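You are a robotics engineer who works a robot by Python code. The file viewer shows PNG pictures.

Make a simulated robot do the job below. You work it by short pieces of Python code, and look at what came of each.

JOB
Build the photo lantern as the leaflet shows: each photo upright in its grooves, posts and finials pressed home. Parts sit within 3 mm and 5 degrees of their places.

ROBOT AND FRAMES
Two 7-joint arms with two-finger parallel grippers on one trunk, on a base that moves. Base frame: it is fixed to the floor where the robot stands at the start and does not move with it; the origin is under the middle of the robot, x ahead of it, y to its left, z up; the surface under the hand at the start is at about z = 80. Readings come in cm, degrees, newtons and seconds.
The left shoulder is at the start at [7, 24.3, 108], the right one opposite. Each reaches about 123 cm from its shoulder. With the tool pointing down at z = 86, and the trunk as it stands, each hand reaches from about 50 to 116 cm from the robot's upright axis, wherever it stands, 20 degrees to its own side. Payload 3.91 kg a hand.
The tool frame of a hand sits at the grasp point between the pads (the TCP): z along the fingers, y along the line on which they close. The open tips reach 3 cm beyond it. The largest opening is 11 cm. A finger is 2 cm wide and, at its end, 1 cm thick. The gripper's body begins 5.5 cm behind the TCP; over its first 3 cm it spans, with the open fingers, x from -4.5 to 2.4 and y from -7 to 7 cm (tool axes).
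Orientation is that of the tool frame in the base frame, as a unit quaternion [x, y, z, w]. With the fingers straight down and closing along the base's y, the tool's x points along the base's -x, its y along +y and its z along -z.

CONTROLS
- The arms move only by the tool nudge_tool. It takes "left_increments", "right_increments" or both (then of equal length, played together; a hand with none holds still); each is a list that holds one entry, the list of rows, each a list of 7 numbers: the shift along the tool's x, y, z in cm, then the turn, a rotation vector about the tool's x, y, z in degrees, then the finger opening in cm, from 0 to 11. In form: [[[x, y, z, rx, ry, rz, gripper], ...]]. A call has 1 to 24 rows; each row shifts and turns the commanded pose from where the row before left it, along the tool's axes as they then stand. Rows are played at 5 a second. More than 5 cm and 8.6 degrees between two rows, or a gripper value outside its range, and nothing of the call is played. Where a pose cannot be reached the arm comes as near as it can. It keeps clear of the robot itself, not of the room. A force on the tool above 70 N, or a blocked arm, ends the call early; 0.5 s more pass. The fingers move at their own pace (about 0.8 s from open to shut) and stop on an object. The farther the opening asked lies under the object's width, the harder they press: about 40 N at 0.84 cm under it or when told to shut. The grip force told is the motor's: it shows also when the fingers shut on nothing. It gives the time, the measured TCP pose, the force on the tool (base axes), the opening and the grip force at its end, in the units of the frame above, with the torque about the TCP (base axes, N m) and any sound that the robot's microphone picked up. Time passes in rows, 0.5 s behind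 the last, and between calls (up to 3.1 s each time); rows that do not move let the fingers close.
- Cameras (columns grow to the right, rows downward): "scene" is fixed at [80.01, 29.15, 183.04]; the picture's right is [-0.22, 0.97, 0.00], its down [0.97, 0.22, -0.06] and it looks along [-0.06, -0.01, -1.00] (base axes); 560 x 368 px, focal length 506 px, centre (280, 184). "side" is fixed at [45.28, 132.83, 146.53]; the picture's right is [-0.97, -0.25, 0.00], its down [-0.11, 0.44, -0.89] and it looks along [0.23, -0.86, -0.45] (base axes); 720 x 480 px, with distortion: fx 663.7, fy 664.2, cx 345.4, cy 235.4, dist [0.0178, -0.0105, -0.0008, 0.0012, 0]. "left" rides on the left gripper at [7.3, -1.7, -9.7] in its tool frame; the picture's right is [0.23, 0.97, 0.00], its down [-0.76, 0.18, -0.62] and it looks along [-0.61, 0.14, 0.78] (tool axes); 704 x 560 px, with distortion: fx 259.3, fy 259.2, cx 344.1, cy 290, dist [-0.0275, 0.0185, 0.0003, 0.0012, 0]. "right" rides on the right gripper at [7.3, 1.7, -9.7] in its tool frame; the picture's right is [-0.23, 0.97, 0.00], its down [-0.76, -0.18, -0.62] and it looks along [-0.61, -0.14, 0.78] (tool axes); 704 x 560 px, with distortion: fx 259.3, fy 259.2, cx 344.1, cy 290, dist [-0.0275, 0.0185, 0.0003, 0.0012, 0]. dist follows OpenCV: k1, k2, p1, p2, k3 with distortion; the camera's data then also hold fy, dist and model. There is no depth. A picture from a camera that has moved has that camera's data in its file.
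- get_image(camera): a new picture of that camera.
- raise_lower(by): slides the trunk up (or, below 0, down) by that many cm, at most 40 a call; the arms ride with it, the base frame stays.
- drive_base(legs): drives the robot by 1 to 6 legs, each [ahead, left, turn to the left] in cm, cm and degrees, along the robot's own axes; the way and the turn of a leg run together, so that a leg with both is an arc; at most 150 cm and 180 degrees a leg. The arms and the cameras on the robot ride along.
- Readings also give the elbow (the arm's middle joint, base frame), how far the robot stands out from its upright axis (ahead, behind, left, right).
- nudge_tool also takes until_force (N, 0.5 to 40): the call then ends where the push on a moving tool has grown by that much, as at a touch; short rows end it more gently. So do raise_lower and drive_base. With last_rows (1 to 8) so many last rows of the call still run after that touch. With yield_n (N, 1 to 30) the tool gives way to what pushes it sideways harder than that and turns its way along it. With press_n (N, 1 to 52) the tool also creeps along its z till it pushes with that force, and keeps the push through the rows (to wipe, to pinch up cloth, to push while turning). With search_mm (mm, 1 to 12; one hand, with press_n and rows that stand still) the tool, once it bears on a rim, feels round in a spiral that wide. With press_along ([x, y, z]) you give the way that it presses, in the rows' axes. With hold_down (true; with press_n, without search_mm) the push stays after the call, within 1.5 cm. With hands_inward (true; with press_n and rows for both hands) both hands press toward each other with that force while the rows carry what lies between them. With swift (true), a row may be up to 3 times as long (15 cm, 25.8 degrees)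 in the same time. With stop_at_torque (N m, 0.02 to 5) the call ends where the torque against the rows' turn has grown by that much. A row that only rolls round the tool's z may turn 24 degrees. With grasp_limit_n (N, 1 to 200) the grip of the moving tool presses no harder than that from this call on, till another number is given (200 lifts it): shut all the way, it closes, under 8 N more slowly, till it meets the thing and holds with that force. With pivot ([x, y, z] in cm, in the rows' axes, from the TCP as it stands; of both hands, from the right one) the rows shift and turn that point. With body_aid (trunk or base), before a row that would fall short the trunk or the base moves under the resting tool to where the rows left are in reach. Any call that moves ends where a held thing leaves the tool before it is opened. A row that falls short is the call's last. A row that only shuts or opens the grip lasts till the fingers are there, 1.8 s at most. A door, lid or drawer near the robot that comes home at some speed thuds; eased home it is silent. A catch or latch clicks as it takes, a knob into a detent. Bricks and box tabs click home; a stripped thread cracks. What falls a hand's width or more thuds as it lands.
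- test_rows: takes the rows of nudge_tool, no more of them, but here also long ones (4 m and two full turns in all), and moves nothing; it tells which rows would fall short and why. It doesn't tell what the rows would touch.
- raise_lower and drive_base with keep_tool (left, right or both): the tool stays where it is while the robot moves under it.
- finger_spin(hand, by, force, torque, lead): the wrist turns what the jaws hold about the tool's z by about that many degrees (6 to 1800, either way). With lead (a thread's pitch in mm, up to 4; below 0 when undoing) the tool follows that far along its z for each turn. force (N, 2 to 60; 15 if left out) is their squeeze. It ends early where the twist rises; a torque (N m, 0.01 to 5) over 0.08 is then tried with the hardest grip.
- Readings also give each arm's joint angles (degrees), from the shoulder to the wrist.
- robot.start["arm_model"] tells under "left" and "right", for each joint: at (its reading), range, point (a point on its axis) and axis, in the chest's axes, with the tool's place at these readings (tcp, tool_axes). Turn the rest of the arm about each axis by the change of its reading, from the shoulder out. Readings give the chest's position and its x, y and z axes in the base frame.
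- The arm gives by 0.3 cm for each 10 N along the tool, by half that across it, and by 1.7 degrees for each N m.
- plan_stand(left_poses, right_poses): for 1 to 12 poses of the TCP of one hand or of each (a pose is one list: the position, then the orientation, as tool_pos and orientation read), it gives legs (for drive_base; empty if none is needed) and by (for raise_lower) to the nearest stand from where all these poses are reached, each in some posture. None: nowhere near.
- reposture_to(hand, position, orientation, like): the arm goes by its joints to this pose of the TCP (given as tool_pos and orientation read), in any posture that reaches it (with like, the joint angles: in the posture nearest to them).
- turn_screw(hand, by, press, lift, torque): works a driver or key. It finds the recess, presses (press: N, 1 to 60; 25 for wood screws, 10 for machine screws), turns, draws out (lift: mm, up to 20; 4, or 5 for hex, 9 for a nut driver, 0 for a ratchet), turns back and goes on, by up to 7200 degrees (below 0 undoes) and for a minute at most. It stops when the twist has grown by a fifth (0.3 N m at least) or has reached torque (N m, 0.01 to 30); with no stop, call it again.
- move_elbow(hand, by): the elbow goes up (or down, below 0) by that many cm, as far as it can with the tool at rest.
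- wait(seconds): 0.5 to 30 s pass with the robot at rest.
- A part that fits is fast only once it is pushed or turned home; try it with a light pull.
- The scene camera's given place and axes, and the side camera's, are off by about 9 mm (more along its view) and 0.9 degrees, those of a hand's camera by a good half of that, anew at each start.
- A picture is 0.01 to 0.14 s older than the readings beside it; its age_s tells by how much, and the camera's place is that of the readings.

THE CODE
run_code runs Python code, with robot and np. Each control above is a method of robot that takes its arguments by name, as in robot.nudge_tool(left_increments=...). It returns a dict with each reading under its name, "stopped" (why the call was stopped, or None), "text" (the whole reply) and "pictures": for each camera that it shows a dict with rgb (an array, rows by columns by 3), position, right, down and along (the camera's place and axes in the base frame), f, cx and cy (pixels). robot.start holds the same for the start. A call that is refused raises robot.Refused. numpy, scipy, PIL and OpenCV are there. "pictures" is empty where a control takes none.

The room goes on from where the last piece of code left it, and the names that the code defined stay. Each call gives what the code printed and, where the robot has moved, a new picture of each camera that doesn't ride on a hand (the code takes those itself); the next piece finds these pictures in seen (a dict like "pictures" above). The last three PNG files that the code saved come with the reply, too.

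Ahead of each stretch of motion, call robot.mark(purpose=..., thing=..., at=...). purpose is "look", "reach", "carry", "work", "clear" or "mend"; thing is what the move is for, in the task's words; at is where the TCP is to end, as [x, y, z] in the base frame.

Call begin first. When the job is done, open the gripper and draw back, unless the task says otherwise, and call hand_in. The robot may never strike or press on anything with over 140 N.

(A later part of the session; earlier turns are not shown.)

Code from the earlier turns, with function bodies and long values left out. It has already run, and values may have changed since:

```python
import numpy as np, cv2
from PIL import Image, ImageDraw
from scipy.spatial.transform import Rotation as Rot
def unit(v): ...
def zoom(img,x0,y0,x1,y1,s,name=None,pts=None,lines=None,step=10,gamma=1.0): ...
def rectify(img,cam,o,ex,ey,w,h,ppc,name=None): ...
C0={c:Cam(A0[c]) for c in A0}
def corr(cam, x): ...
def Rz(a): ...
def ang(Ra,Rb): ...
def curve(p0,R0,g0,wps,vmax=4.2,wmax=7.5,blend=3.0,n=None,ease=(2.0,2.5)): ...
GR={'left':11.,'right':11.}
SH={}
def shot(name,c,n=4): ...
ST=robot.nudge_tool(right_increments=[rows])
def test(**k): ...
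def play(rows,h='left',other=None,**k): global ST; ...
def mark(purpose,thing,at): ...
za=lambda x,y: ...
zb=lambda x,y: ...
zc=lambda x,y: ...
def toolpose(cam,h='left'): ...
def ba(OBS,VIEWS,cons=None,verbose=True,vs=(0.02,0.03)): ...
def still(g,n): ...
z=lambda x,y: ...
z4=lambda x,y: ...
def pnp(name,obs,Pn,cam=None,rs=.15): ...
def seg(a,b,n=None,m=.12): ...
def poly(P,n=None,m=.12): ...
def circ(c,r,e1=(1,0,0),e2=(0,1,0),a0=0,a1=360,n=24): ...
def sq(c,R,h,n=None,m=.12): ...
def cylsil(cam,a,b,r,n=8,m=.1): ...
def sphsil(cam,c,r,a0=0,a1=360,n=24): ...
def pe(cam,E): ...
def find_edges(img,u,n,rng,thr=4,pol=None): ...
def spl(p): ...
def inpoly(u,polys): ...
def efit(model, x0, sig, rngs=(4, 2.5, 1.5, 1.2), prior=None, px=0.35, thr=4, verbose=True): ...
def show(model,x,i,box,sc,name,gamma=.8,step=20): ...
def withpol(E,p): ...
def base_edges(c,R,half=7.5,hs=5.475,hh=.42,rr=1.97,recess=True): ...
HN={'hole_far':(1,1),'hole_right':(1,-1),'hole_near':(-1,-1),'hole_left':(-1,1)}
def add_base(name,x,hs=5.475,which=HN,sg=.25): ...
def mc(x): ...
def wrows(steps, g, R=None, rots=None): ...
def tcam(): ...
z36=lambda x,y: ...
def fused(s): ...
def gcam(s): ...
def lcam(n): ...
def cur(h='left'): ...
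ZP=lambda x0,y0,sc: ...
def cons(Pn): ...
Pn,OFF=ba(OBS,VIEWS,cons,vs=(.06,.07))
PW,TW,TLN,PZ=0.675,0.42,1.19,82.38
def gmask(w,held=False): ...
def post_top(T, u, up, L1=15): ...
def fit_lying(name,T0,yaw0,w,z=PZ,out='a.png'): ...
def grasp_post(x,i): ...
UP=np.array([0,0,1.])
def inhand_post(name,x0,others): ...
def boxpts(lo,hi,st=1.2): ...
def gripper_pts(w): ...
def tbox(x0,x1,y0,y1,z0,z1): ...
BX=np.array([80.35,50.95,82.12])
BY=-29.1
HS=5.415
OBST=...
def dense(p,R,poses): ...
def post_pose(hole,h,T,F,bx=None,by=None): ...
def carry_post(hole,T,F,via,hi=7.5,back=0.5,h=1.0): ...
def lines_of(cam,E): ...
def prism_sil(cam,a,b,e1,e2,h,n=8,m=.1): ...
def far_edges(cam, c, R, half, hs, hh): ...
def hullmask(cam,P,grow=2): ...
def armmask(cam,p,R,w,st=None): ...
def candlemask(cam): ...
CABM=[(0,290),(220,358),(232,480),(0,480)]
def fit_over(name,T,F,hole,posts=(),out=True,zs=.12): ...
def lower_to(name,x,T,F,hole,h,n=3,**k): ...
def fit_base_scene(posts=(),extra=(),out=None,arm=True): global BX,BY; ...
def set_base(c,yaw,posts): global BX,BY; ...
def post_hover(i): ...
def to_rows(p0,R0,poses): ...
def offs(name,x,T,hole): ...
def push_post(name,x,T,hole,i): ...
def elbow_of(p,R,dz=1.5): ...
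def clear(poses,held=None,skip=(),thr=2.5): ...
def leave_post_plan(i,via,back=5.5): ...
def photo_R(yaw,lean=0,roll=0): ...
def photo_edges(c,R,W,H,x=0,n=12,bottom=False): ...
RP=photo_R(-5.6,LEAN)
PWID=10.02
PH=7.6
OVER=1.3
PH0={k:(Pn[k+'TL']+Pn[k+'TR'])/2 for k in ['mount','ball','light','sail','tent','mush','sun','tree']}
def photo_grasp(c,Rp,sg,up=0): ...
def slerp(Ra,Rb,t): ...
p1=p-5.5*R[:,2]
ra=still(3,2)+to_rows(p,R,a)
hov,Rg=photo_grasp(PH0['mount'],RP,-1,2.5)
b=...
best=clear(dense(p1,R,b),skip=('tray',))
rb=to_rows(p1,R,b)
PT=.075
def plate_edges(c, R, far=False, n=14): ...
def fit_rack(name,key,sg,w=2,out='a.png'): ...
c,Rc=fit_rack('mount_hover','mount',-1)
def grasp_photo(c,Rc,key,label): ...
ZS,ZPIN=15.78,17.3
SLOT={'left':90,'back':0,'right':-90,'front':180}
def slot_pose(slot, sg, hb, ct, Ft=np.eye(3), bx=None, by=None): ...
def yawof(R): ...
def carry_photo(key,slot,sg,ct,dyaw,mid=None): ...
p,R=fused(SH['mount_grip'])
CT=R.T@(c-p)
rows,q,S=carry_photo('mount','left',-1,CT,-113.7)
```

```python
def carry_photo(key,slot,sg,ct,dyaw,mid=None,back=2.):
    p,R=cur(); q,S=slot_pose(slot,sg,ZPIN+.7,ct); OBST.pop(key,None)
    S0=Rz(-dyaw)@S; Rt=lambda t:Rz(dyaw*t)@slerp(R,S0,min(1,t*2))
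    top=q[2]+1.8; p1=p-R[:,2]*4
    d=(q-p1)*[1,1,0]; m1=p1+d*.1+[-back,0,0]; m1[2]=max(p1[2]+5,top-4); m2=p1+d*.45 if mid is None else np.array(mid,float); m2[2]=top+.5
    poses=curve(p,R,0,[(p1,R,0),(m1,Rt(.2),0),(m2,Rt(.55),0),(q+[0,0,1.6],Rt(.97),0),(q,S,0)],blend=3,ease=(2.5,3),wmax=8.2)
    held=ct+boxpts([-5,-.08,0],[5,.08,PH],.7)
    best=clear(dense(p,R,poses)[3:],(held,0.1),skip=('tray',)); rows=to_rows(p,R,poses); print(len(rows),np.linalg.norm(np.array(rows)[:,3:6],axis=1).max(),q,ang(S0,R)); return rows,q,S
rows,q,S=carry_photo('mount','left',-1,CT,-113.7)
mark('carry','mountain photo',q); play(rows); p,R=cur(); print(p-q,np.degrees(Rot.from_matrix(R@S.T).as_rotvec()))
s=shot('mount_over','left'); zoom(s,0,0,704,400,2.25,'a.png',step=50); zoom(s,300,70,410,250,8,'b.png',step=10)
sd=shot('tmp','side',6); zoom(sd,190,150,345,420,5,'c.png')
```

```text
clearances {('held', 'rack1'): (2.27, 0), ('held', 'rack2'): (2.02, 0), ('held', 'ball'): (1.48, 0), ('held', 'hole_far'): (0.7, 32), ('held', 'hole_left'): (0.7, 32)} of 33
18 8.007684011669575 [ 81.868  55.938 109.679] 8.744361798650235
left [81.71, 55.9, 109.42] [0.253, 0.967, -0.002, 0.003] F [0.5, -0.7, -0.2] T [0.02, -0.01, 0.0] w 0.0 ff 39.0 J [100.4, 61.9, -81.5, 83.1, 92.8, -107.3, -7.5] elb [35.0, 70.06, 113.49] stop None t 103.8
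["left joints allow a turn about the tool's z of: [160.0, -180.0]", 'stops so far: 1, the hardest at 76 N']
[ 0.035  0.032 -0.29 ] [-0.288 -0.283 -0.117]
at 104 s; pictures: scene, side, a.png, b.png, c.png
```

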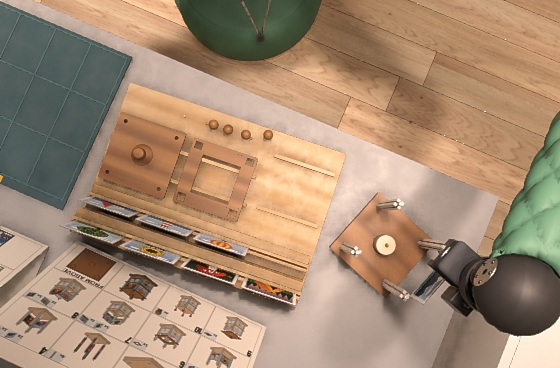

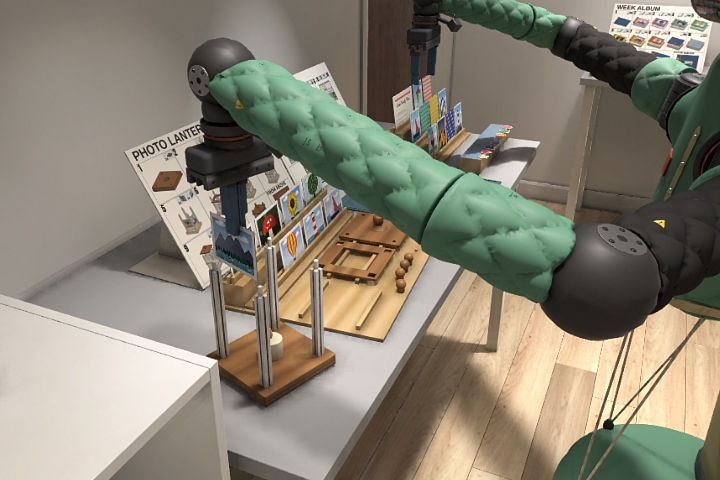

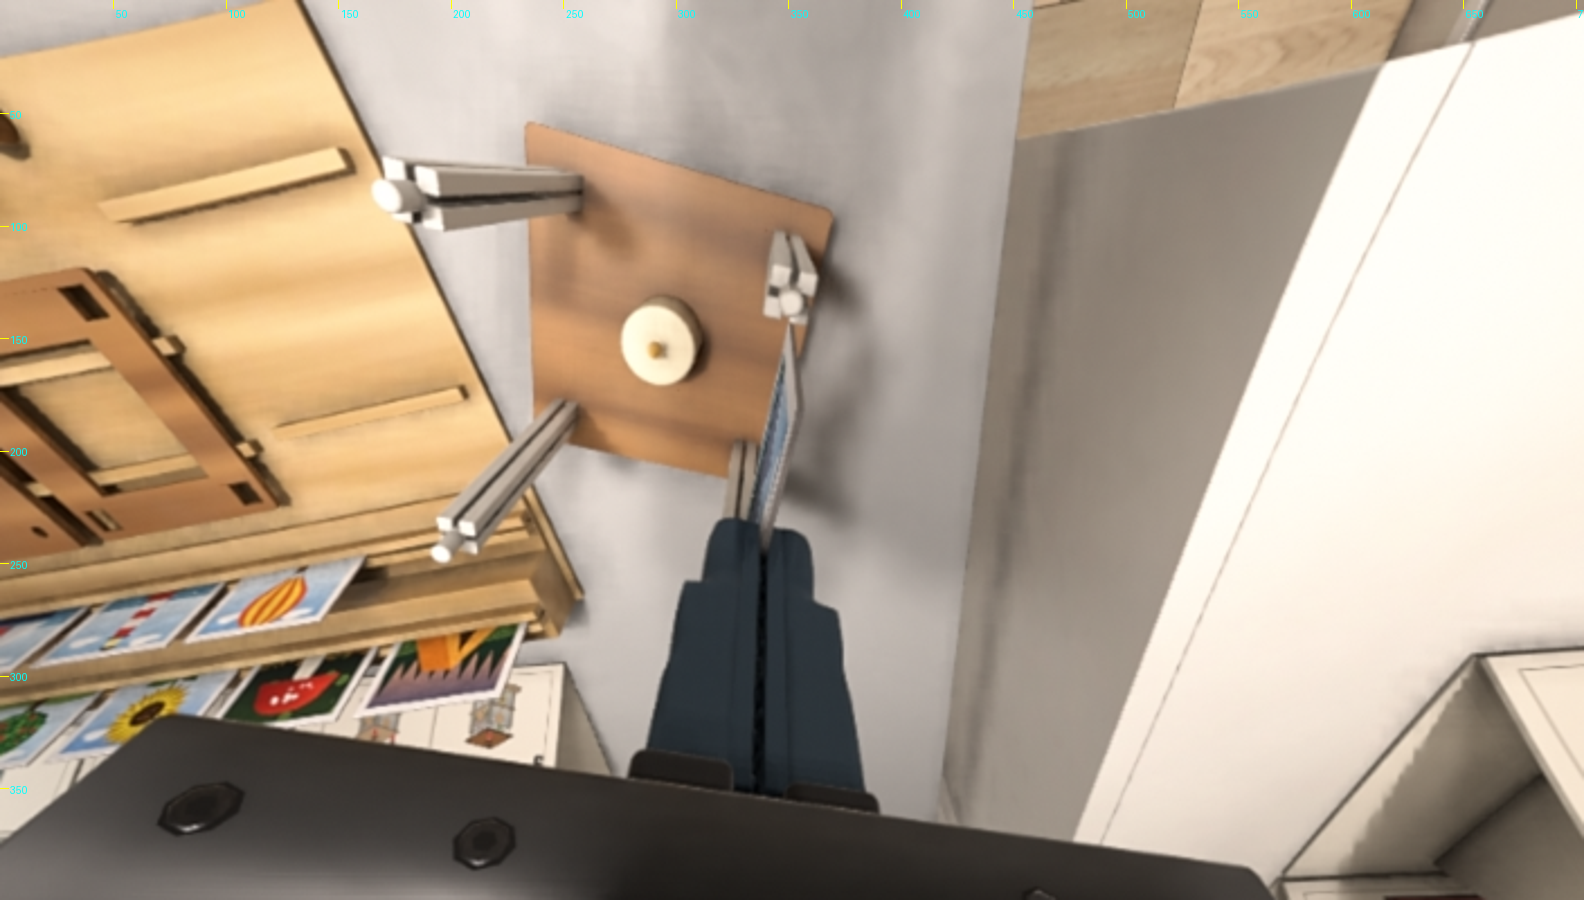

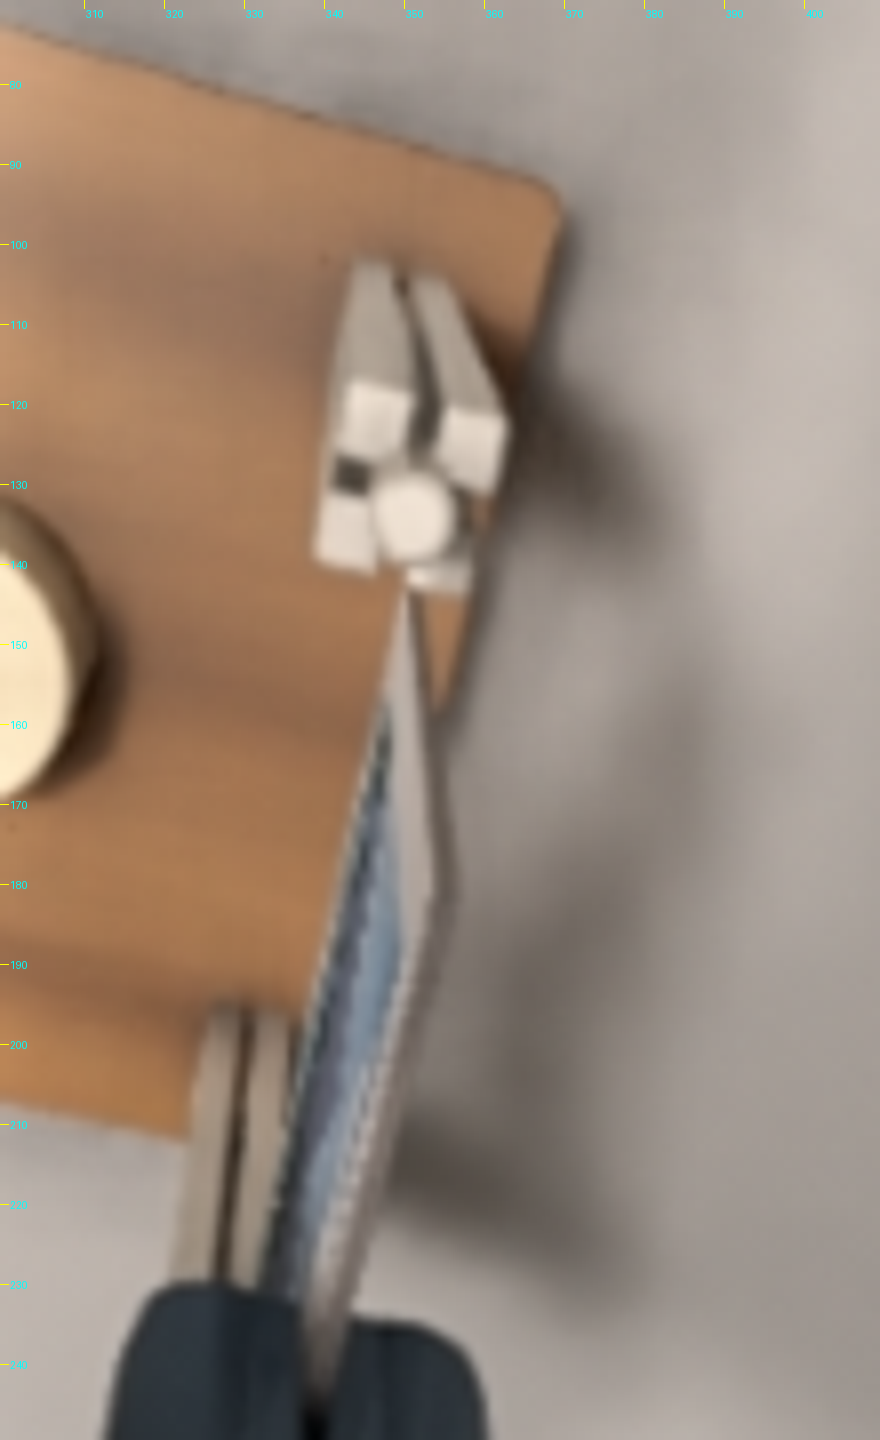

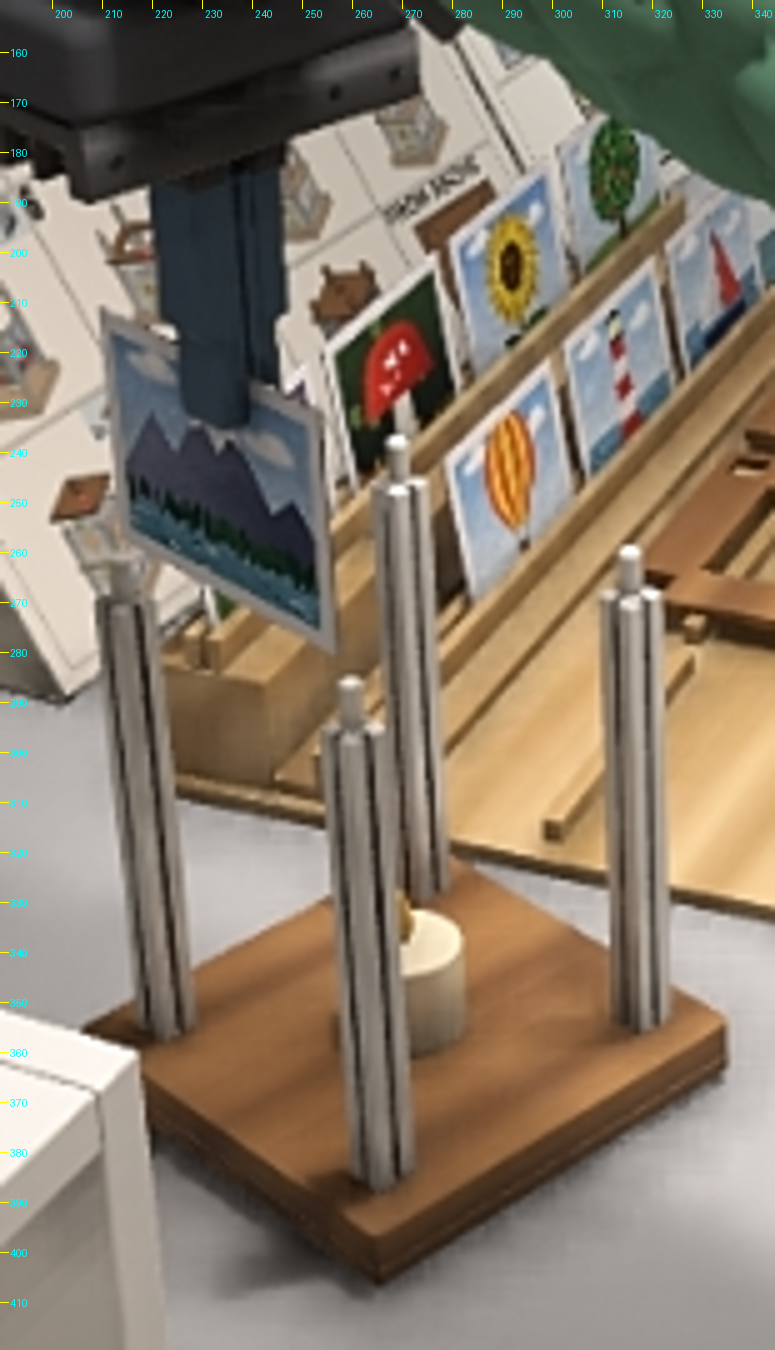

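```python
lib5=r'''
def vis(cam,E,boxes,eps=.12):
    P=E[:,:3]; ok=((P-cam.pos)@cam.R[:,2])>1
    for c,S,h in boxes:
        o=(cam.pos-c)@S; d=(P-cam.pos)@S; L=np.linalg.norm(d,axis=1); d=np.where(np.abs(d)<1e-9,1e-9,d)
        t1=(-h-o)/d; t2=(h-o)/d; tn=np.minimum(t1,t2).max(1); tf=np.maximum(t1,t2).min(1)
        ok&=~((tn<tf)&(tf>0)&(tn<1-eps/L))
    return ok
'''
exec(lib5); open('lib.py','a').write(lib5)
GW=.135; PR=.345
def post_edges(cam,f,t,B,z0=0.3,z1=None):
    # f foot centre, t shaft-top centre
    e1,e2=B[:,0],B[:,1]; u=unit(t-f); E=prism_sil(cam,f+u*z0,t,e1,e2,PW,14,.03)
    for a,b in((e1,e2),(-e1,e2),(e2,e1),(-e2,e1)):
        for sg in(1,-1): E.append(seg(t+a*PW+sg*b*(GW+.05),t+a*PW+sg*b*(PW-.05),2,.25))
    return np.vstack(E)
def pin_edges(cam,t,u):
    v=cam.pos-t; v=unit(v-u*(v@u)); w=np.cross(u,v)
    return np.vstack([circ(t+u*(ZPIN-ZS-.07),PR,-v,w,-80,80,8)]+cylsil(cam,t+u*.5,t+u*(ZPIN-ZS-.1),PR,2,.2))
def lantern_boxes(c,B,placed,grow=.15,frame=False):
    bx={k:[(c+B@np.array([a*HS,b*HS,ZS/2]),B,np.array([PW+grow,PW+grow,ZS/2+grow]))] for k,(a,b) in HN.items()}
    for k,(a,b) in HN.items(): bx[k+'pin']=[(c+B@np.array([a*HS,b*HS,(ZS+ZPIN)/2]),B,np.array([PR+.05,PR+.05,(ZPIN-ZS)/2+.05]))]
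    bx['candle']=[(c+[0,0,2.4],B,np.array([2.1,2.1,2.6]))]
    for sl,lv in placed:
        S=B@Rz(SLOT[sl]); bx[(sl,lv)]=[(c+S[:,0]*HS+UP*(PH/2+lv*(PH+FT)),S,np.array([.08+grow,4.8,PH/2+grow]))]
    if frame:
        bx['frame']=[(c+(B@Rz(a))[:,0]*5.2+UP*(PH+FT/2),B@Rz(a),np.array([1.35+grow,6.55+grow,FT/2+grow])) for a in(0,90,180,270)]
    return bx
FT=.6; PLACED=[]; FRAME_ON=False
def fit_slot(name,slot,sg,ct,out=True,side=True,px0=None,verbose=True):
    s=SH[name]; cam0=lcam(name); p,R=fused(s); cs0=corr(C0['side'],OFF['side']); cs0=cs0.copy(pos=cs0.pos+[.2,-.3,-.08])
    if side and name+'_sd' not in SH: shot(name+'_sd','side',8)
    keys=list(HN); B0=Rz(BY); boxes=lantern_boxes(BX,B0,PLACED,frame=FRAME_ON); hb=(p+R@(ct+[0,0,PH/2]),R,np.array([5.1,.25,PH/2+.1]))
    def parts(x,cam,isside):
        c=x[:3]; B=Rz(x[3]); L=[('base',sq(c,B,7.47,30,.04))]
        for i,k in enumerate(keys):
            f=c+B@np.array([HN[k][0]*HS,HN[k][1]*HS,0]); t=f+B@np.array([x[14+2*i],x[15+2*i],ZS+x[22]])
            L+=[(k,post_edges(cam,f,t,B)),(k+'pin',pin_edges(cam,t,unit(t-f)))]
        if FRAME_ON: L.append(('frame',sq(c+UP*(PH+FT)+B@np.r_[x[23:25],0],B,FH,24,.05)))
        Ft=Rot.from_rotvec(np.radians(x[9:12])).as_matrix(); c2=p+R@(ct+x[6:9]); F=R@Ft; P=lambda a,b,z:c2+F@np.array([a,b,z]); W=PWID/2
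        if isside:
            y=PT*np.sign((cam.pos-c2)@F[:,1]); E=np.vstack([seg(P(-W,y,PH),P(W,y,PH),12,.05),seg(P(-W,-y,0),P(W,-y,0),12,.05)]+prism2(cam,P,W))
        else: E=np.vstack([seg(P(-1,PT,0),P(W,PT,0),14,.04),seg(P(W,PT,0),P(W,PT,PH),12,.06),seg(P(-4,-PT,PH),P(W,-PT,PH),18,.04),seg(P(W,-PT*.5,0),P(W,PT*.5,0),2,.1)])
        return L+[('held',E)]
    def prism2(cam,P,W):
        o=[]
        for a in(W,-W):
            us=[cam.proj(P(a,y,PH/2))[0] for y in(PT,-PT)]; mid=cam.proj(P(0,0,PH/2))[0]; y=(PT,-PT)[int(np.argmax(np.abs(np.array(us)-mid)))]; o.append(seg(P(a,y,0),P(a,y,PH),10,.08))
        return o
    x0=np.r_[BX,BY,0,0,np.zeros(6),0,0,np.zeros(8),0,0,0,0,0,0]
    if px0 is not None: x0[14:23]=px0
    sig=np.r_[.4,.4,.2,.7,.15,.15,.12,.02,.08,.12,.15,.1,1,1,[.04]*8,.04,.05,.05,.2,.2,.2]
    def keep(cam,isside):
        K=[]
        for nm,E in parts(x0,cam,isside):
            bl=[b for k,v in boxes.items() if k!=nm and not(isinstance(k,str) and k+'pin'==nm) for b in v]+([hb] if nm!='held' else [])
            if nm in HN: bl.append((boxes[nm][0][0],B0,np.array([PW-.1,PW-.1,ZS/2-.1])))
            K.append(vis(cam,E,bl))
        return K
    Kh=keep(cam0,False); Ks=keep(cs0,True); mh=gmask(0.1); ms=armmask(cs0,p,R,.1)+[CABM]
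    def m(x):
        cam=cam0.copy(R=Rot.from_rotvec(np.radians([x[4],x[5],0])).as_matrix()@cam0.R); o=[]
        L=parts(x,cam,False); o.append((s,cam,np.vstack([E[k] for (n,E),k in zip(L[:-1],Kh)]),mh))
        o.append((s,cam0,parts(x,cam0,False)[-1][1][Kh[-1]],mh))
        if side:
            cs=cs0.copy(pos=cs0.pos+x[25:28]); L=parts(x,cs,True); sd=SH[name+'_sd']
            o+=[(sd,cs,np.vstack([E[k] for (n,E),k in zip(L[:-1],Ks)]),ms),(sd,cs,L[-1][1][Ks[-1]],ms)]
        return o
    x=efit(m,x0,sig,rngs=(4,2.5,1.5,1.1),verbose=False)
    # the lantern as the camera sees it, in the frame of the reported tool pose
    Q=Rot.from_rotvec(np.radians([x[4],x[5],0])).as_matrix().T; back=lambda X:cam0.pos+Q@(X-cam0.pos); B=Rz(x[3])
    o=(B@Rz(SLOT[slot]))[:,0]; tops=[]
    for i,k in enumerate(keys):
        f=x[:3]+B@np.array([HN[k][0]*HS,HN[k][1]*HS,0])
        if (f-x[:3])@o>0: tops.append(back(f+B@np.array([x[14+2*i],x[15+2*i],ZS+x[22]])))
    tops.sort(key=lambda t:-(t-p)@R[:,0]); ex=unit(tops[0]-tops[1]); ez=-Q@UP; ex=unit(ex-ez*(ex@ez)); W=np.array([ex,np.cross(ez,ex),ez]).T; mid=(tops[0]+tops[1])/2
    Ft=Rot.from_rotvec(np.radians(x[9:12])).as_matrix(); c2=ct+x[6:9]; bot=p+R@(c2+Ft@np.array([0,0,PH]))
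    d=W.T@(mid-bot); rv=np.degrees(Rot.from_matrix((R@Ft).T@W).as_rotvec())
    if verbose:
        print('n',[int(t[2].sum()) for t in efit.T],'base',x[:4],'tilt',x[4:6],'photo',c2,x[9:12],'posts',x[14:23],'gap',np.linalg.norm(tops[0]-tops[1]).round(3))
        print('groove mouth - photo bottom (along, normal, down)',d,'turn needed',rv,'| normal at near/far end',d[1]+np.radians(rv[2])*5,d[1]-np.radians(rv[2])*5)
    if out:
        show(m,x,0,(140,40,420,290),5,'a.png'); uv=cam0.proj(tops[0]); show(m,x,0,(uv[0]-35,uv[1]-35,uv[0]+35,uv[1]+70),10,'b.png',step=10)
        if side: show(m,x,2,(190,180,345,420),5,'c.png')
    return dict(x=x,d=d,rv=rv,W=W,mid=mid,ct=c2,Ft=Ft,p=p,R=R)
FH=6.5
r=fit_slot('mount_over','left',-1,CT)
```

```text
n [239, 27, 277, 35] base [ 80.121  50.743  82.091 -29.156] tilt [ 0.188 -0.061] photo [-1.111 -0.072  1.822] [-0.139  0.01  -0.15 ] posts [-0.008  0.008 -0.012 -0.013  0.005  0.004  0.006 -0.017 -0.008] gap 10.816
groove mouth - photo bottom (along, normal, down) [ 0.171 -0.009  2.109] turn needed [ 0.218  0.339 -0.197] | normal at near/far end -0.02586047029578098 0.00855146684521782
at 104 s; pictures: a.png, b.png, c.png
```

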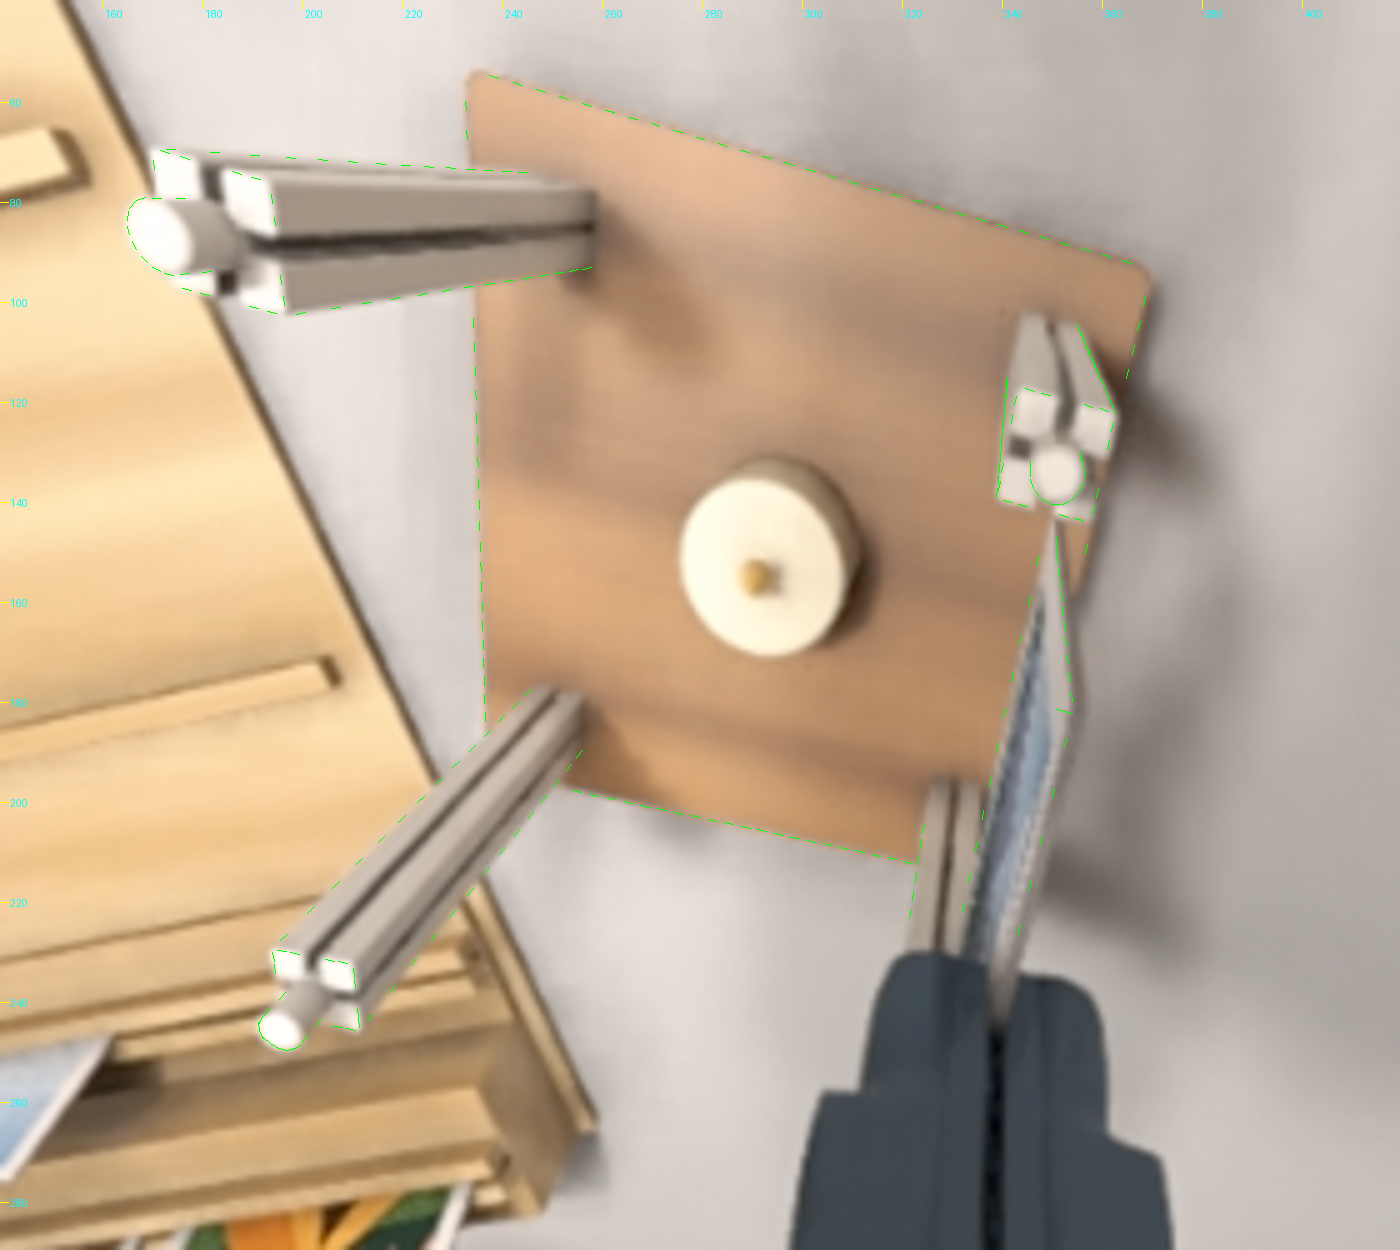

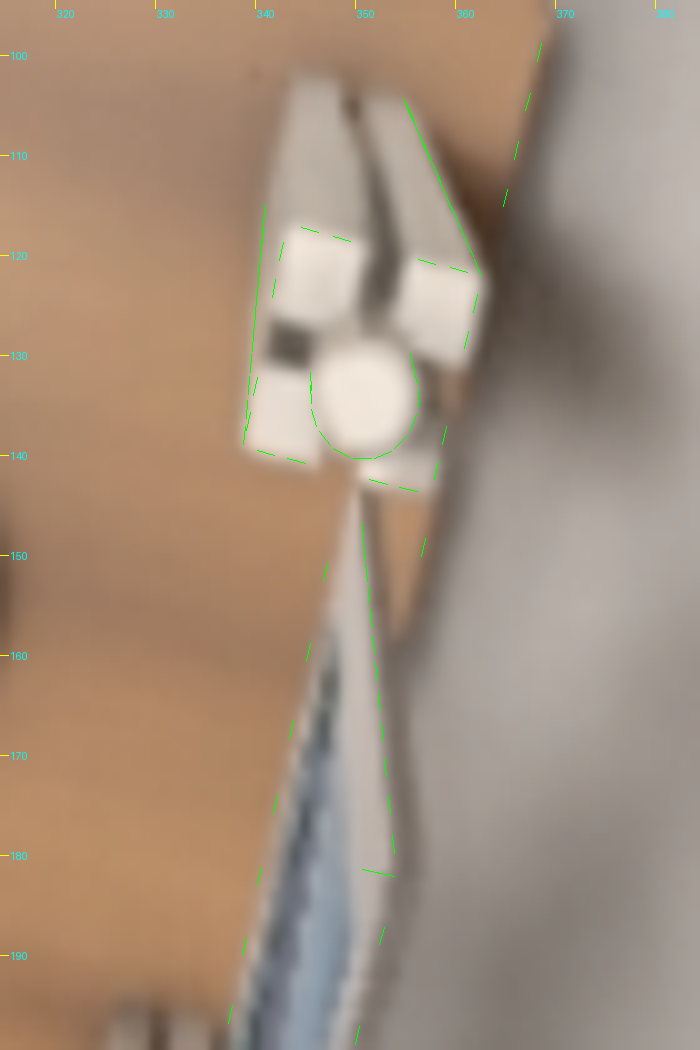

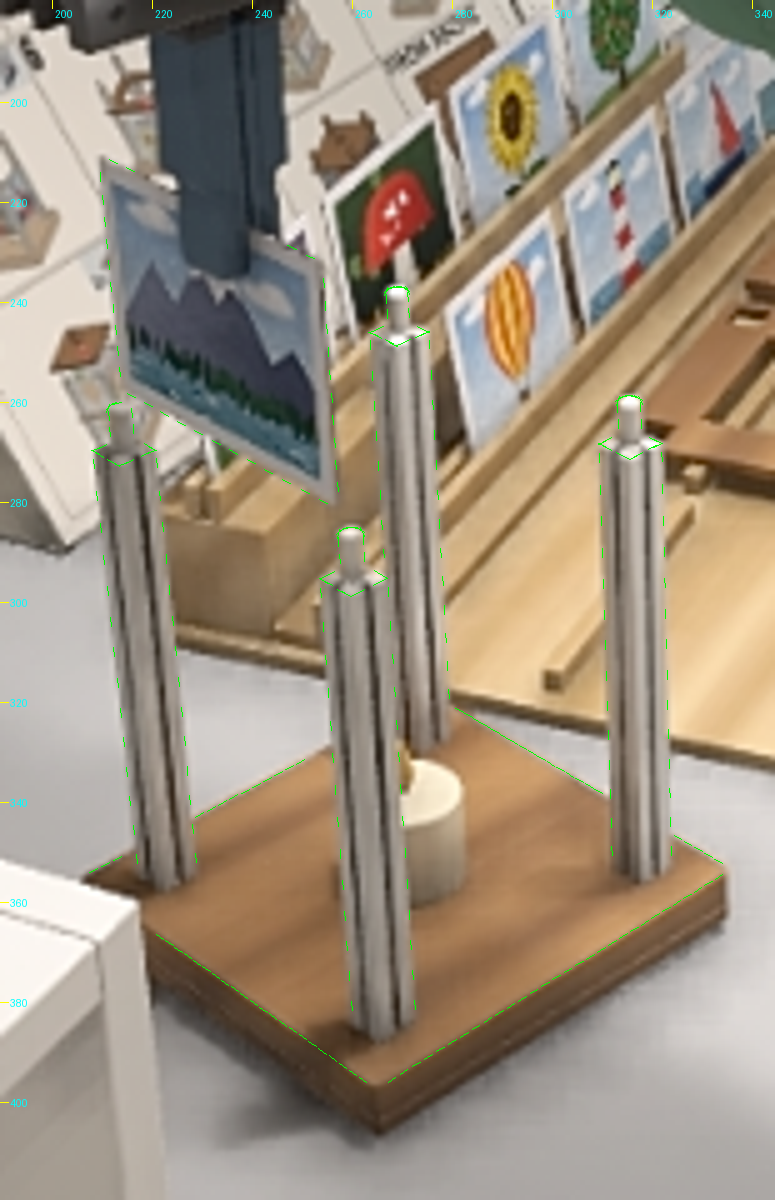

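```python
import inspect
def fit_slot(name,slot,sg,ct,out=True,side=True,verbose=True,ysig=.02):
    s=SH[name]; cam0=lcam(name); p,R=fused(s); cs0=corr(C0['side'],OFF['side']); cs0=cs0.copy(pos=cs0.pos+[.2,-.3,-.08])
    if side and name+'_sd' not in SH: shot(name+'_sd','side',8)
    keys=list(HN); B0=Rz(BY); boxes=lantern_boxes(BX,B0,PLACED,frame=FRAME_ON); hb=(p+R@(ct+[0,0,PH/2]),R,np.array([5.1,.25,PH/2+.1]))
    def prism2(cam,P,W):
        o=[]
        for a in(W,-W):
            us=[cam.proj(P(a,y,PH/2))[0] for y in(PT,-PT)]; mid=cam.proj(P(0,0,PH/2))[0]; y=(PT,-PT)[int(np.argmax(np.abs(np.array(us)-mid)))]; o.append(seg(P(a,y,0),P(a,y,PH),10,.08))
        return o
    def lant(x,cam):
        c=x[:3]; B=Rz(x[3]); L=[('base',sq(c,B,7.47,30,.04))]
        for i,k in enumerate(keys):
            f=c+B@np.array([HN[k][0]*HS,HN[k][1]*HS,0]); t=f+B@np.array([x[14+2*i],x[15+2*i],ZS+x[22]])
            L+=[(k,post_edges(cam,f,t,B)),(k+'pin',pin_edges(cam,t,unit(t-f)))]
        return L
    def held(x,cam,isside):
        Ft=Rot.from_rotvec(np.radians(x[9:12])).as_matrix(); c2=p+R@(ct+x[6:9]); F=R@Ft; P=lambda a,b,z:c2+F@np.array([a,b,z]); W=PWID/2
        if isside:
            y=PT*np.sign((cam.pos-c2)@F[:,1]); return np.vstack([seg(P(-W,y,PH),P(W,y,PH),12,.05),seg(P(-W,-y,0),P(W,-y,0),12,.05)]+prism2(cam,P,W))
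        return np.vstack([seg(P(W,-PT,0),P(W,-PT,PH-1),14,.06),seg(P(-4,-PT,PH),P(W-.6,-PT,PH),18,.04),seg(P(W,-PT*.5,0),P(W,PT*.5,0),2,.1)])
    x0=np.r_[BX,BY,0,0,np.zeros(6),0,0,np.zeros(8),0,0,0,0,0,0]
    sig=np.r_[.4,.4,.2,.7,.15,.15,.12,ysig,.08,.08,.15,.06,1,1,[.015]*8,.02,.05,.05,.2,.2,.2]
    def keep(cam,isside):
        K=[]
        for nm,E in lant(x0,cam)+[('held',held(x0,cam,isside))]:
            bl=[b for k,v in boxes.items() if k!=nm and not(isinstance(k,str) and k+'pin'==nm) for b in v]+([hb] if nm!='held' else [])
            if nm in HN: bl.append((boxes[nm][0][0],B0,np.array([PW-.1,PW-.1,ZS/2-.1])))
            K.append(vis(cam,E,bl))
        return K
    Kh=keep(cam0,False); Ks=keep(cs0,True); mh=gmask(0.1); ms=armmask(cs0,p,R,.1,s['st'])+[CABM]
    def m(x):
        cam=cam0.copy(R=Rot.from_rotvec(np.radians([x[4],x[5],0])).as_matrix()@cam0.R); o=[]
        o.append((s,cam,np.vstack([E[k] for (n,E),k in zip(lant(x,cam),Kh)]),mh))
        o.append((s,cam0,held(x,cam0,False)[Kh[-1]],mh))
        if side:
            cs=cs0.copy(pos=cs0.pos+x[25:28]); sd=SH[name+'_sd']; Q=Rot.from_rotvec(np.radians([x[4],x[5],0])).as_matrix()
            E=held(x,cs,True)[Ks[-1]]; E=np.c_[cam0.pos+(E[:,:3]-cam0.pos)@Q.T,E[:,3:]]
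            o+=[(sd,cs,np.vstack([E2[k] for (n,E2),k in zip(lant(x,cs),Ks)]),ms),(sd,cs,E,ms)]
        return o
    x=efit(m,x0,sig,rngs=(4,2.5,1.5,1.1),verbose=False)
    Q=Rot.from_rotvec(np.radians([x[4],x[5],0])).as_matrix().T; back=lambda X:cam0.pos+Q@(X-cam0.pos); B=Rz(x[3])
    o=(B@Rz(SLOT[slot]))[:,0]; tops=[]
    for i,k in enumerate(keys):
        f=x[:3]+B@np.array([HN[k][0]*HS,HN[k][1]*HS,0])
        if (f-x[:3])@o>0: tops.append(back(f+B@np.array([x[14+2*i],x[15+2*i],ZS+x[22]])))
    tops.sort(key=lambda t:-(t-p)@R[:,0]); ex=unit(tops[0]-tops[1]); ez=-Q@UP; ex=unit(ex-ez*(ex@ez)); W=np.array([ex,np.cross(ez,ex),ez]).T; mid=(tops[0]+tops[1])/2
    Ft=Rot.from_rotvec(np.radians(x[9:12])).as_matrix(); c2=ct+x[6:9]; bot=p+R@(c2+Ft@np.array([0,0,PH]))
    d=W.T@(mid-bot); rv=np.degrees(Rot.from_matrix((R@Ft).T@W).as_rotvec())
    if verbose:
        print('n',[int(t[2].sum()) for t in efit.T],'base',x[:4],'tilt',x[4:6],'photo',c2,x[9:12],'gap',np.linalg.norm(tops[0]-tops[1]).round(3))
        print('groove mouth - photo bottom (along, normal, down)',d,'turn needed',rv,'| normal at near/far end %.3f %.3f'%(d[1]+np.radians(rv[2])*5,d[1]-np.radians(rv[2])*5))
    if out:
        uv=cam0.proj(tops[0]); show(m,x,0,(uv[0]-35,uv[1]-30,uv[0]+35,uv[1]+80),9,'b.png',step=10)
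        if out==2: show(m,x,0,(140,30,560,330),3.5,'a.png')
        if side and out==2: show(m,x,2,(190,180,345,420),5,'c.png')
    return dict(x=x,d=d,rv=rv,W=W,mid=mid,ct=c2,Ft=Ft,p=p,R=R)
r=fit_slot('mount_over','left',-1,CT)
```

```text
n [238, 26, 277, 36] base [ 80.133  50.734  82.085 -29.179] tilt [ 0.181 -0.078] photo [-0.983  0.02   1.658] [-0.15   0.079 -0.031] gap 10.831
groove mouth - photo bottom (along, normal, down) [ 0.022 -0.104  2.276] turn needed [ 0.232  0.289 -0.246] | normal at near/far end -0.125 -0.082
at 104 s; pictures: b.png
```

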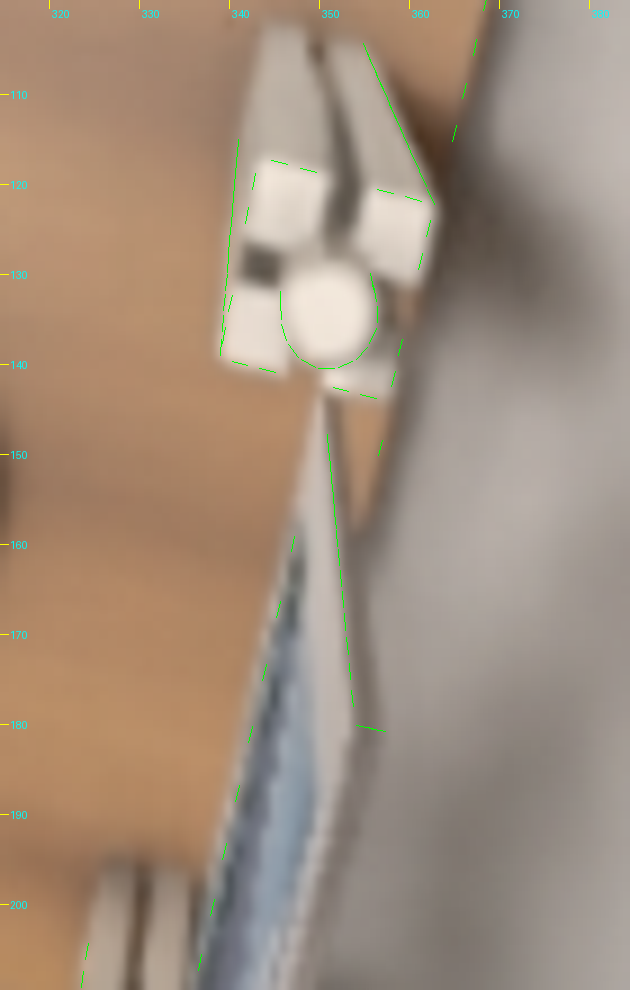

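```python
src=open('lib.py').read()
import re
def held_edges_hand(P,W): return np.vstack([seg(P(W,-PT,0),P(W,-PT,PH-1),14,.06),seg(P(W,-PT*.5,0),P(W,PT*.5,0),2,.1)])
FS=r'''
def fit_slot(name,slot,sg,ct,out=True,side=True,verbose=True,ysig=.012):
    s=SH[name]; cam0=lcam(name); p,R=fused(s); cs0=corr(C0['side'],OFF['side']); cs0=cs0.copy(pos=cs0.pos+[.2,-.3,-.08])
    if side and name+'_sd' not in SH: shot(name+'_sd','side',8)
    keys=list(HN); B0=Rz(BY); boxes=lantern_boxes(BX,B0,PLACED,frame=FRAME_ON); hb=(p+R@(ct+[0,0,PH/2]),R,np.array([5.1,.25,PH/2+.1]))
    def prism2(cam,P,W):
        o=[]
        for a in(W,-W):
            us=[cam.proj(P(a,y,PH/2))[0] for y in(PT,-PT)]; mid=cam.proj(P(0,0,PH/2))[0]; y=(PT,-PT)[int(np.argmax(np.abs(np.array(us)-mid)))]; o.append(seg(P(a,y,0),P(a,y,PH),10,.08))
        return o
    def lant(x,cam):
        c=x[:3]; B=Rz(x[3]); L=[('base',sq(c,B,7.47,30,.04))]
        for i,k in enumerate(keys):
            f=c+B@np.array([HN[k][0]*HS,HN[k][1]*HS,0]); t=f+B@np.array([x[14+2*i],x[15+2*i],ZS+x[22]])
            L+=[(k,post_edges(cam,f,t,B)),(k+'pin',pin_edges(cam,t,unit(t-f)))]
        return L
    def held(x,cam,isside):
        Ft=Rot.from_rotvec(np.radians(x[9:12])).as_matrix(); c2=p+R@(ct+x[6:9]); F=R@Ft; P=lambda a,b,z:c2+F@np.array([a,b,z]); W=PWID/2
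        if isside:
            y=PT*np.sign((cam.pos-c2)@F[:,1]); return np.vstack([seg(P(-W,y,PH),P(W,y,PH),12,.05),seg(P(-W,-y,0),P(W,-y,0),12,.05)]+prism2(cam,P,W))
        return held_edges_hand(P,W)
    x0=np.r_[BX,BY,0,0,np.zeros(6),0,0,np.zeros(8),0,0,0,0,0,0]
    sig=np.r_[.4,.4,.2,.7,.15,.15,.12,ysig,.08,.06,.15,.04,1,1,[.015]*8,.02,.05,.05,.2,.2,.2]
    def keep(cam,isside):
        K=[]
        for nm,E in lant(x0,cam)+[('held',held(x0,cam,isside))]:
            bl=[b for k,v in boxes.items() if k!=nm and not(isinstance(k,str) and k+'pin'==nm) for b in v]+([hb] if nm!='held' else [])
            if nm in HN: bl.append((boxes[nm][0][0],B0,np.array([PW-.1,PW-.1,ZS/2-.1])))
            K.append(vis(cam,E,bl))
        return K
    Kh=keep(cam0,False); Ks=keep(cs0,True); mh=gmask(0.1); ms=armmask(cs0,p,R,.1,s['st'])+[CABM]
    def m(x):
        Q=Rot.from_rotvec(np.radians([x[4],x[5],0])).as_matrix(); cam=cam0.copy(R=Q@cam0.R); o=[]
        o.append((s,cam,np.vstack([E[k] for (n,E),k in zip(lant(x,cam),Kh)]),mh))
        o.append((s,cam0,held(x,cam0,False)[Kh[-1]],mh))
        if side:
            cs=cs0.copy(pos=cs0.pos+x[25:28]); sd=SH[name+'_sd']
            E=held(x,cs,True)[Ks[-1]]; E=np.c_[cam0.pos+(E[:,:3]-cam0.pos)@Q.T,E[:,3:]]
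            o+=[(sd,cs,np.vstack([E2[k] for (n,E2),k in zip(lant(x,cs),Ks)]),ms),(sd,cs,E,ms)]
        return o
    x=efit(m,x0,sig,rngs=(4,2.5,1.5,1.1),verbose=False)
    Q=Rot.from_rotvec(np.radians([x[4],x[5],0])).as_matrix().T; back=lambda X:cam0.pos+Q@(X-cam0.pos); B=Rz(x[3])
    o=(B@Rz(SLOT[slot]))[:,0]; tops=[]
    for i,k in enumerate(keys):
        f=x[:3]+B@np.array([HN[k][0]*HS,HN[k][1]*HS,0])
        if (f-x[:3])@o>0: tops.append(back(f+B@np.array([x[14+2*i],x[15+2*i],ZS+x[22]])))
    tops.sort(key=lambda t:-(t-p)@R[:,0]); ex=unit(tops[0]-tops[1]); ez=-Q@UP; ex=unit(ex-ez*(ex@ez)); W=np.array([ex,np.cross(ez,ex),ez]).T; mid=(tops[0]+tops[1])/2
    Ft=Rot.from_rotvec(np.radians(x[9:12])).as_matrix(); c2=ct+x[6:9]; bot=p+R@(c2+Ft@np.array([0,0,PH]))
    d=W.T@(mid-bot); rv=np.degrees(Rot.from_matrix((R@Ft).T@W).as_rotvec())
    if verbose:
        print('n',[int(t[2].sum()) for t in efit.T],'base',x[:4],'tilt',x[4:6],'photo',c2,x[9:12],'gap',np.linalg.norm(tops[0]-tops[1]).round(3))
        print('groove mouth - photo bottom (along, normal, down)',d,'turn needed',rv,'| normal at near/far end %.3f %.3f'%(d[1]+np.radians(rv[2])*5,d[1]-np.radians(rv[2])*5))
    if out:
        uv=cam0.proj(tops[0]); show(m,x,0,(uv[0]-35,uv[1]-30,uv[0]+35,uv[1]+80),9,'b.png',step=10)
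        if out==2: show(m,x,0,(140,30,560,330),3.5,'a.png')
        if side and out==2: show(m,x,2,(190,180,345,420),5,'c.png')
    return dict(x=x,d=d,rv=rv,W=W,mid=mid,ct=c2,Ft=Ft,p=p,R=R)
'''
exec(FS)
r=fit_slot('mount_over','left',-1,CT,out=False)
def align_rows(r,gap,kr=.7,step=.35,first=.15):
    # turn about the photo's bottom edge, shift over the grooves, then sink till gap above their mouth
    p,R=r['p'],r['R']; S=R@Rot.from_rotvec(np.radians(r['rv']*kr)).as_matrix(); bt=r['ct']+r['Ft']@np.array([0,0,PH]); W=r['W']
    b0=p+R@bt; b1=b0+W@np.r_[r['d'][:2],0]; D=r['d'][2]-gap; n=max(1,int(np.ceil((D-first)/step)))
    zs=np.r_[min(first,D),np.linspace(first,D,n+1)[1:]] if D>first else [D]
    poses=[(b1+W[:,2]*z-S@bt,S,0) for z in zs]; return to_rows(p,R,poses),poses[-1][0]
rows,q=align_rows(r,.3,step=.4); print(np.array(rows)); mark('carry','mountain photo',q); play(rows,until_force=3)
shot('mount_over2','left'); r=fit_slot('mount_over2','left',-1,r['ct']*[1,0,1])
```

```text
n [239, 15, 277, 35] base [ 80.124  50.725  82.088 -29.178] tilt [ 0.164 -0.063] photo [-0.971  0.011  1.684] [-0.022  0.18   0.007] gap 10.83
groove mouth - photo bottom (along, normal, down) [-0.002 -0.082  2.246] turn needed [ 0.083  0.182 -0.27 ] | normal at near/far end -0.105 -0.058
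[[-0.023 -0.076  0.147  0.058  0.127 -0.189  0.   ]
 [ 0.001 -0.     0.359  0.     0.     0.     0.   ]
 [ 0.001 -0.     0.359  0.     0.     0.     0.   ]
 [ 0.001 -0.     0.359  0.     0.     0.     0.   ]
 [ 0.001 -0.     0.359  0.     0.     0.     0.   ]
 [ 0.001 -0.     0.359  0.     0.     0.     0.   ]]
left [81.56, 55.73, 108.74] [0.253, 0.967, -0.002, 0.003] F [-0.4, -0.7, 0.2] T [-0.01, 0.0, -0.02] w 0.0 ff 39.1 J [99.7, 62.2, -81.3, 83.6, 92.6, -106.8, -7.3] elb [35.05, 70.43, 113.61] stop stopped in row 5 (left hand): the force on the tool changed by as much as was asked; the commanded pose now lies on the row's line, as far along as the tool got t 105.3
["left joints allow a turn about the tool's z of: [160.0, -180.0]", 'stops so far: 1, the hardest at 76 N', "stopped in row 5 (left hand): the force on the tool changed by as much as was asked; the commanded pose now lies on the row's line, as far along as the tool got"]
n [240, 15, 277, 36] base [ 80.06   50.805  82.18  -29.336] tilt [ 0.226 -0.011] photo [-0.956  0.007  1.641] [-0.022  0.183 -0.007] gap 10.84
groove mouth - photo bottom (along, normal, down) [0.014 0.1   1.558] turn needed [ 0.079  0.144 -0.058] | normal at near/far end 0.095 0.105
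at 105 s; pictures: scene, side, b.png
```

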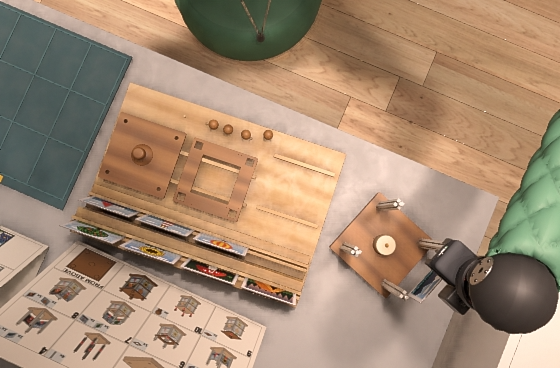

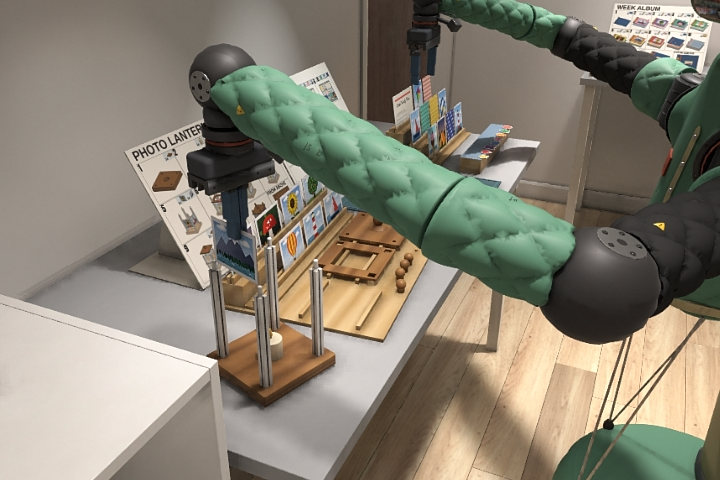

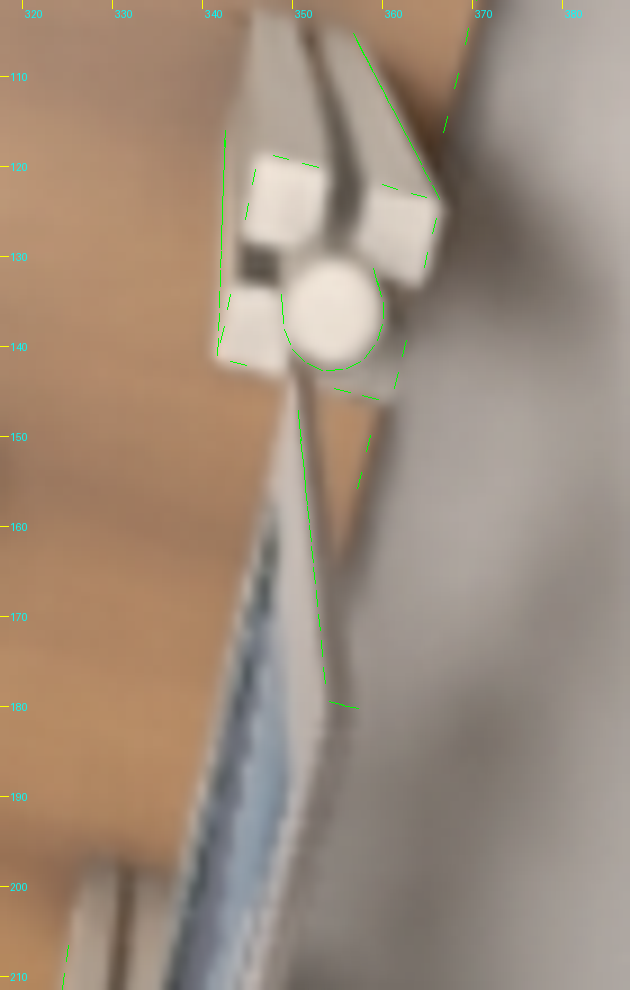

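```python
s=shot('mount_over2b','left',16); cam=lcam('mount_over2b')
W=r['W']; near=r['mid']+W[:,0]*HS-W[:,2]*1.52
def rect_show(name,o,W,half,ppc,out,pts=()):
    cam=lcam(name); im=rectify(SH[name],cam,o+W[:,0]*half-W[:,1]*half,W[:,1],-W[:,0],2*half,2*half,ppc); I=Image.fromarray(im); d=ImageDraw.Draw(I)
    for t in np.arange(-half,half+.01,.1):
        X=(t+half)*ppc; L=14 if abs(t*2-round(t*2))<.01 else 6; d.line([(X,0),(X,L)],fill=(255,255,0)); d.line([(0,X),(L,X)],fill=(255,255,0))
    for q in pts:
        v=W.T@(q-o); X,Y=(v[1]+half)*ppc,(half-v[0])*ppc; d.line([(X-6,Y),(X+6,Y)],fill=(255,0,255)); d.line([(X,Y-6),(X,Y+6)],fill=(255,0,255))
    I.save(out)
corner=r['p']+r['R']@(r['ct']+r['Ft']@np.array([PWID/2,0,PH]))
rect_show('mount_over2b',near,W,1.2,400,'a.png',[near,corner,near-W[:,0]*PR])
r0=fit_slot('mount_over','left',-1,r['ct']*[1,0,1],out=False,verbose=False); c0=r0['p']+r0['R']@(r0['ct']+r0['Ft']@np.array([PWID/2,0,PH]))
rect_show('mount_over',c0+r0['W'][:,0]*.4,r0['W'],1.2,400,'b.png',[c0])
zoom(shot('tmp','side',16),200,245,275,300,16,'c.png',step=5); print(ST['left_wrist_force'],ST['left_ft_torque'])
```

```text
[-0.4, -0.7, 0.2] [-0.01, 0.0, -0.02]
at 105 s; pictures: a.png, b.png, c.png
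```

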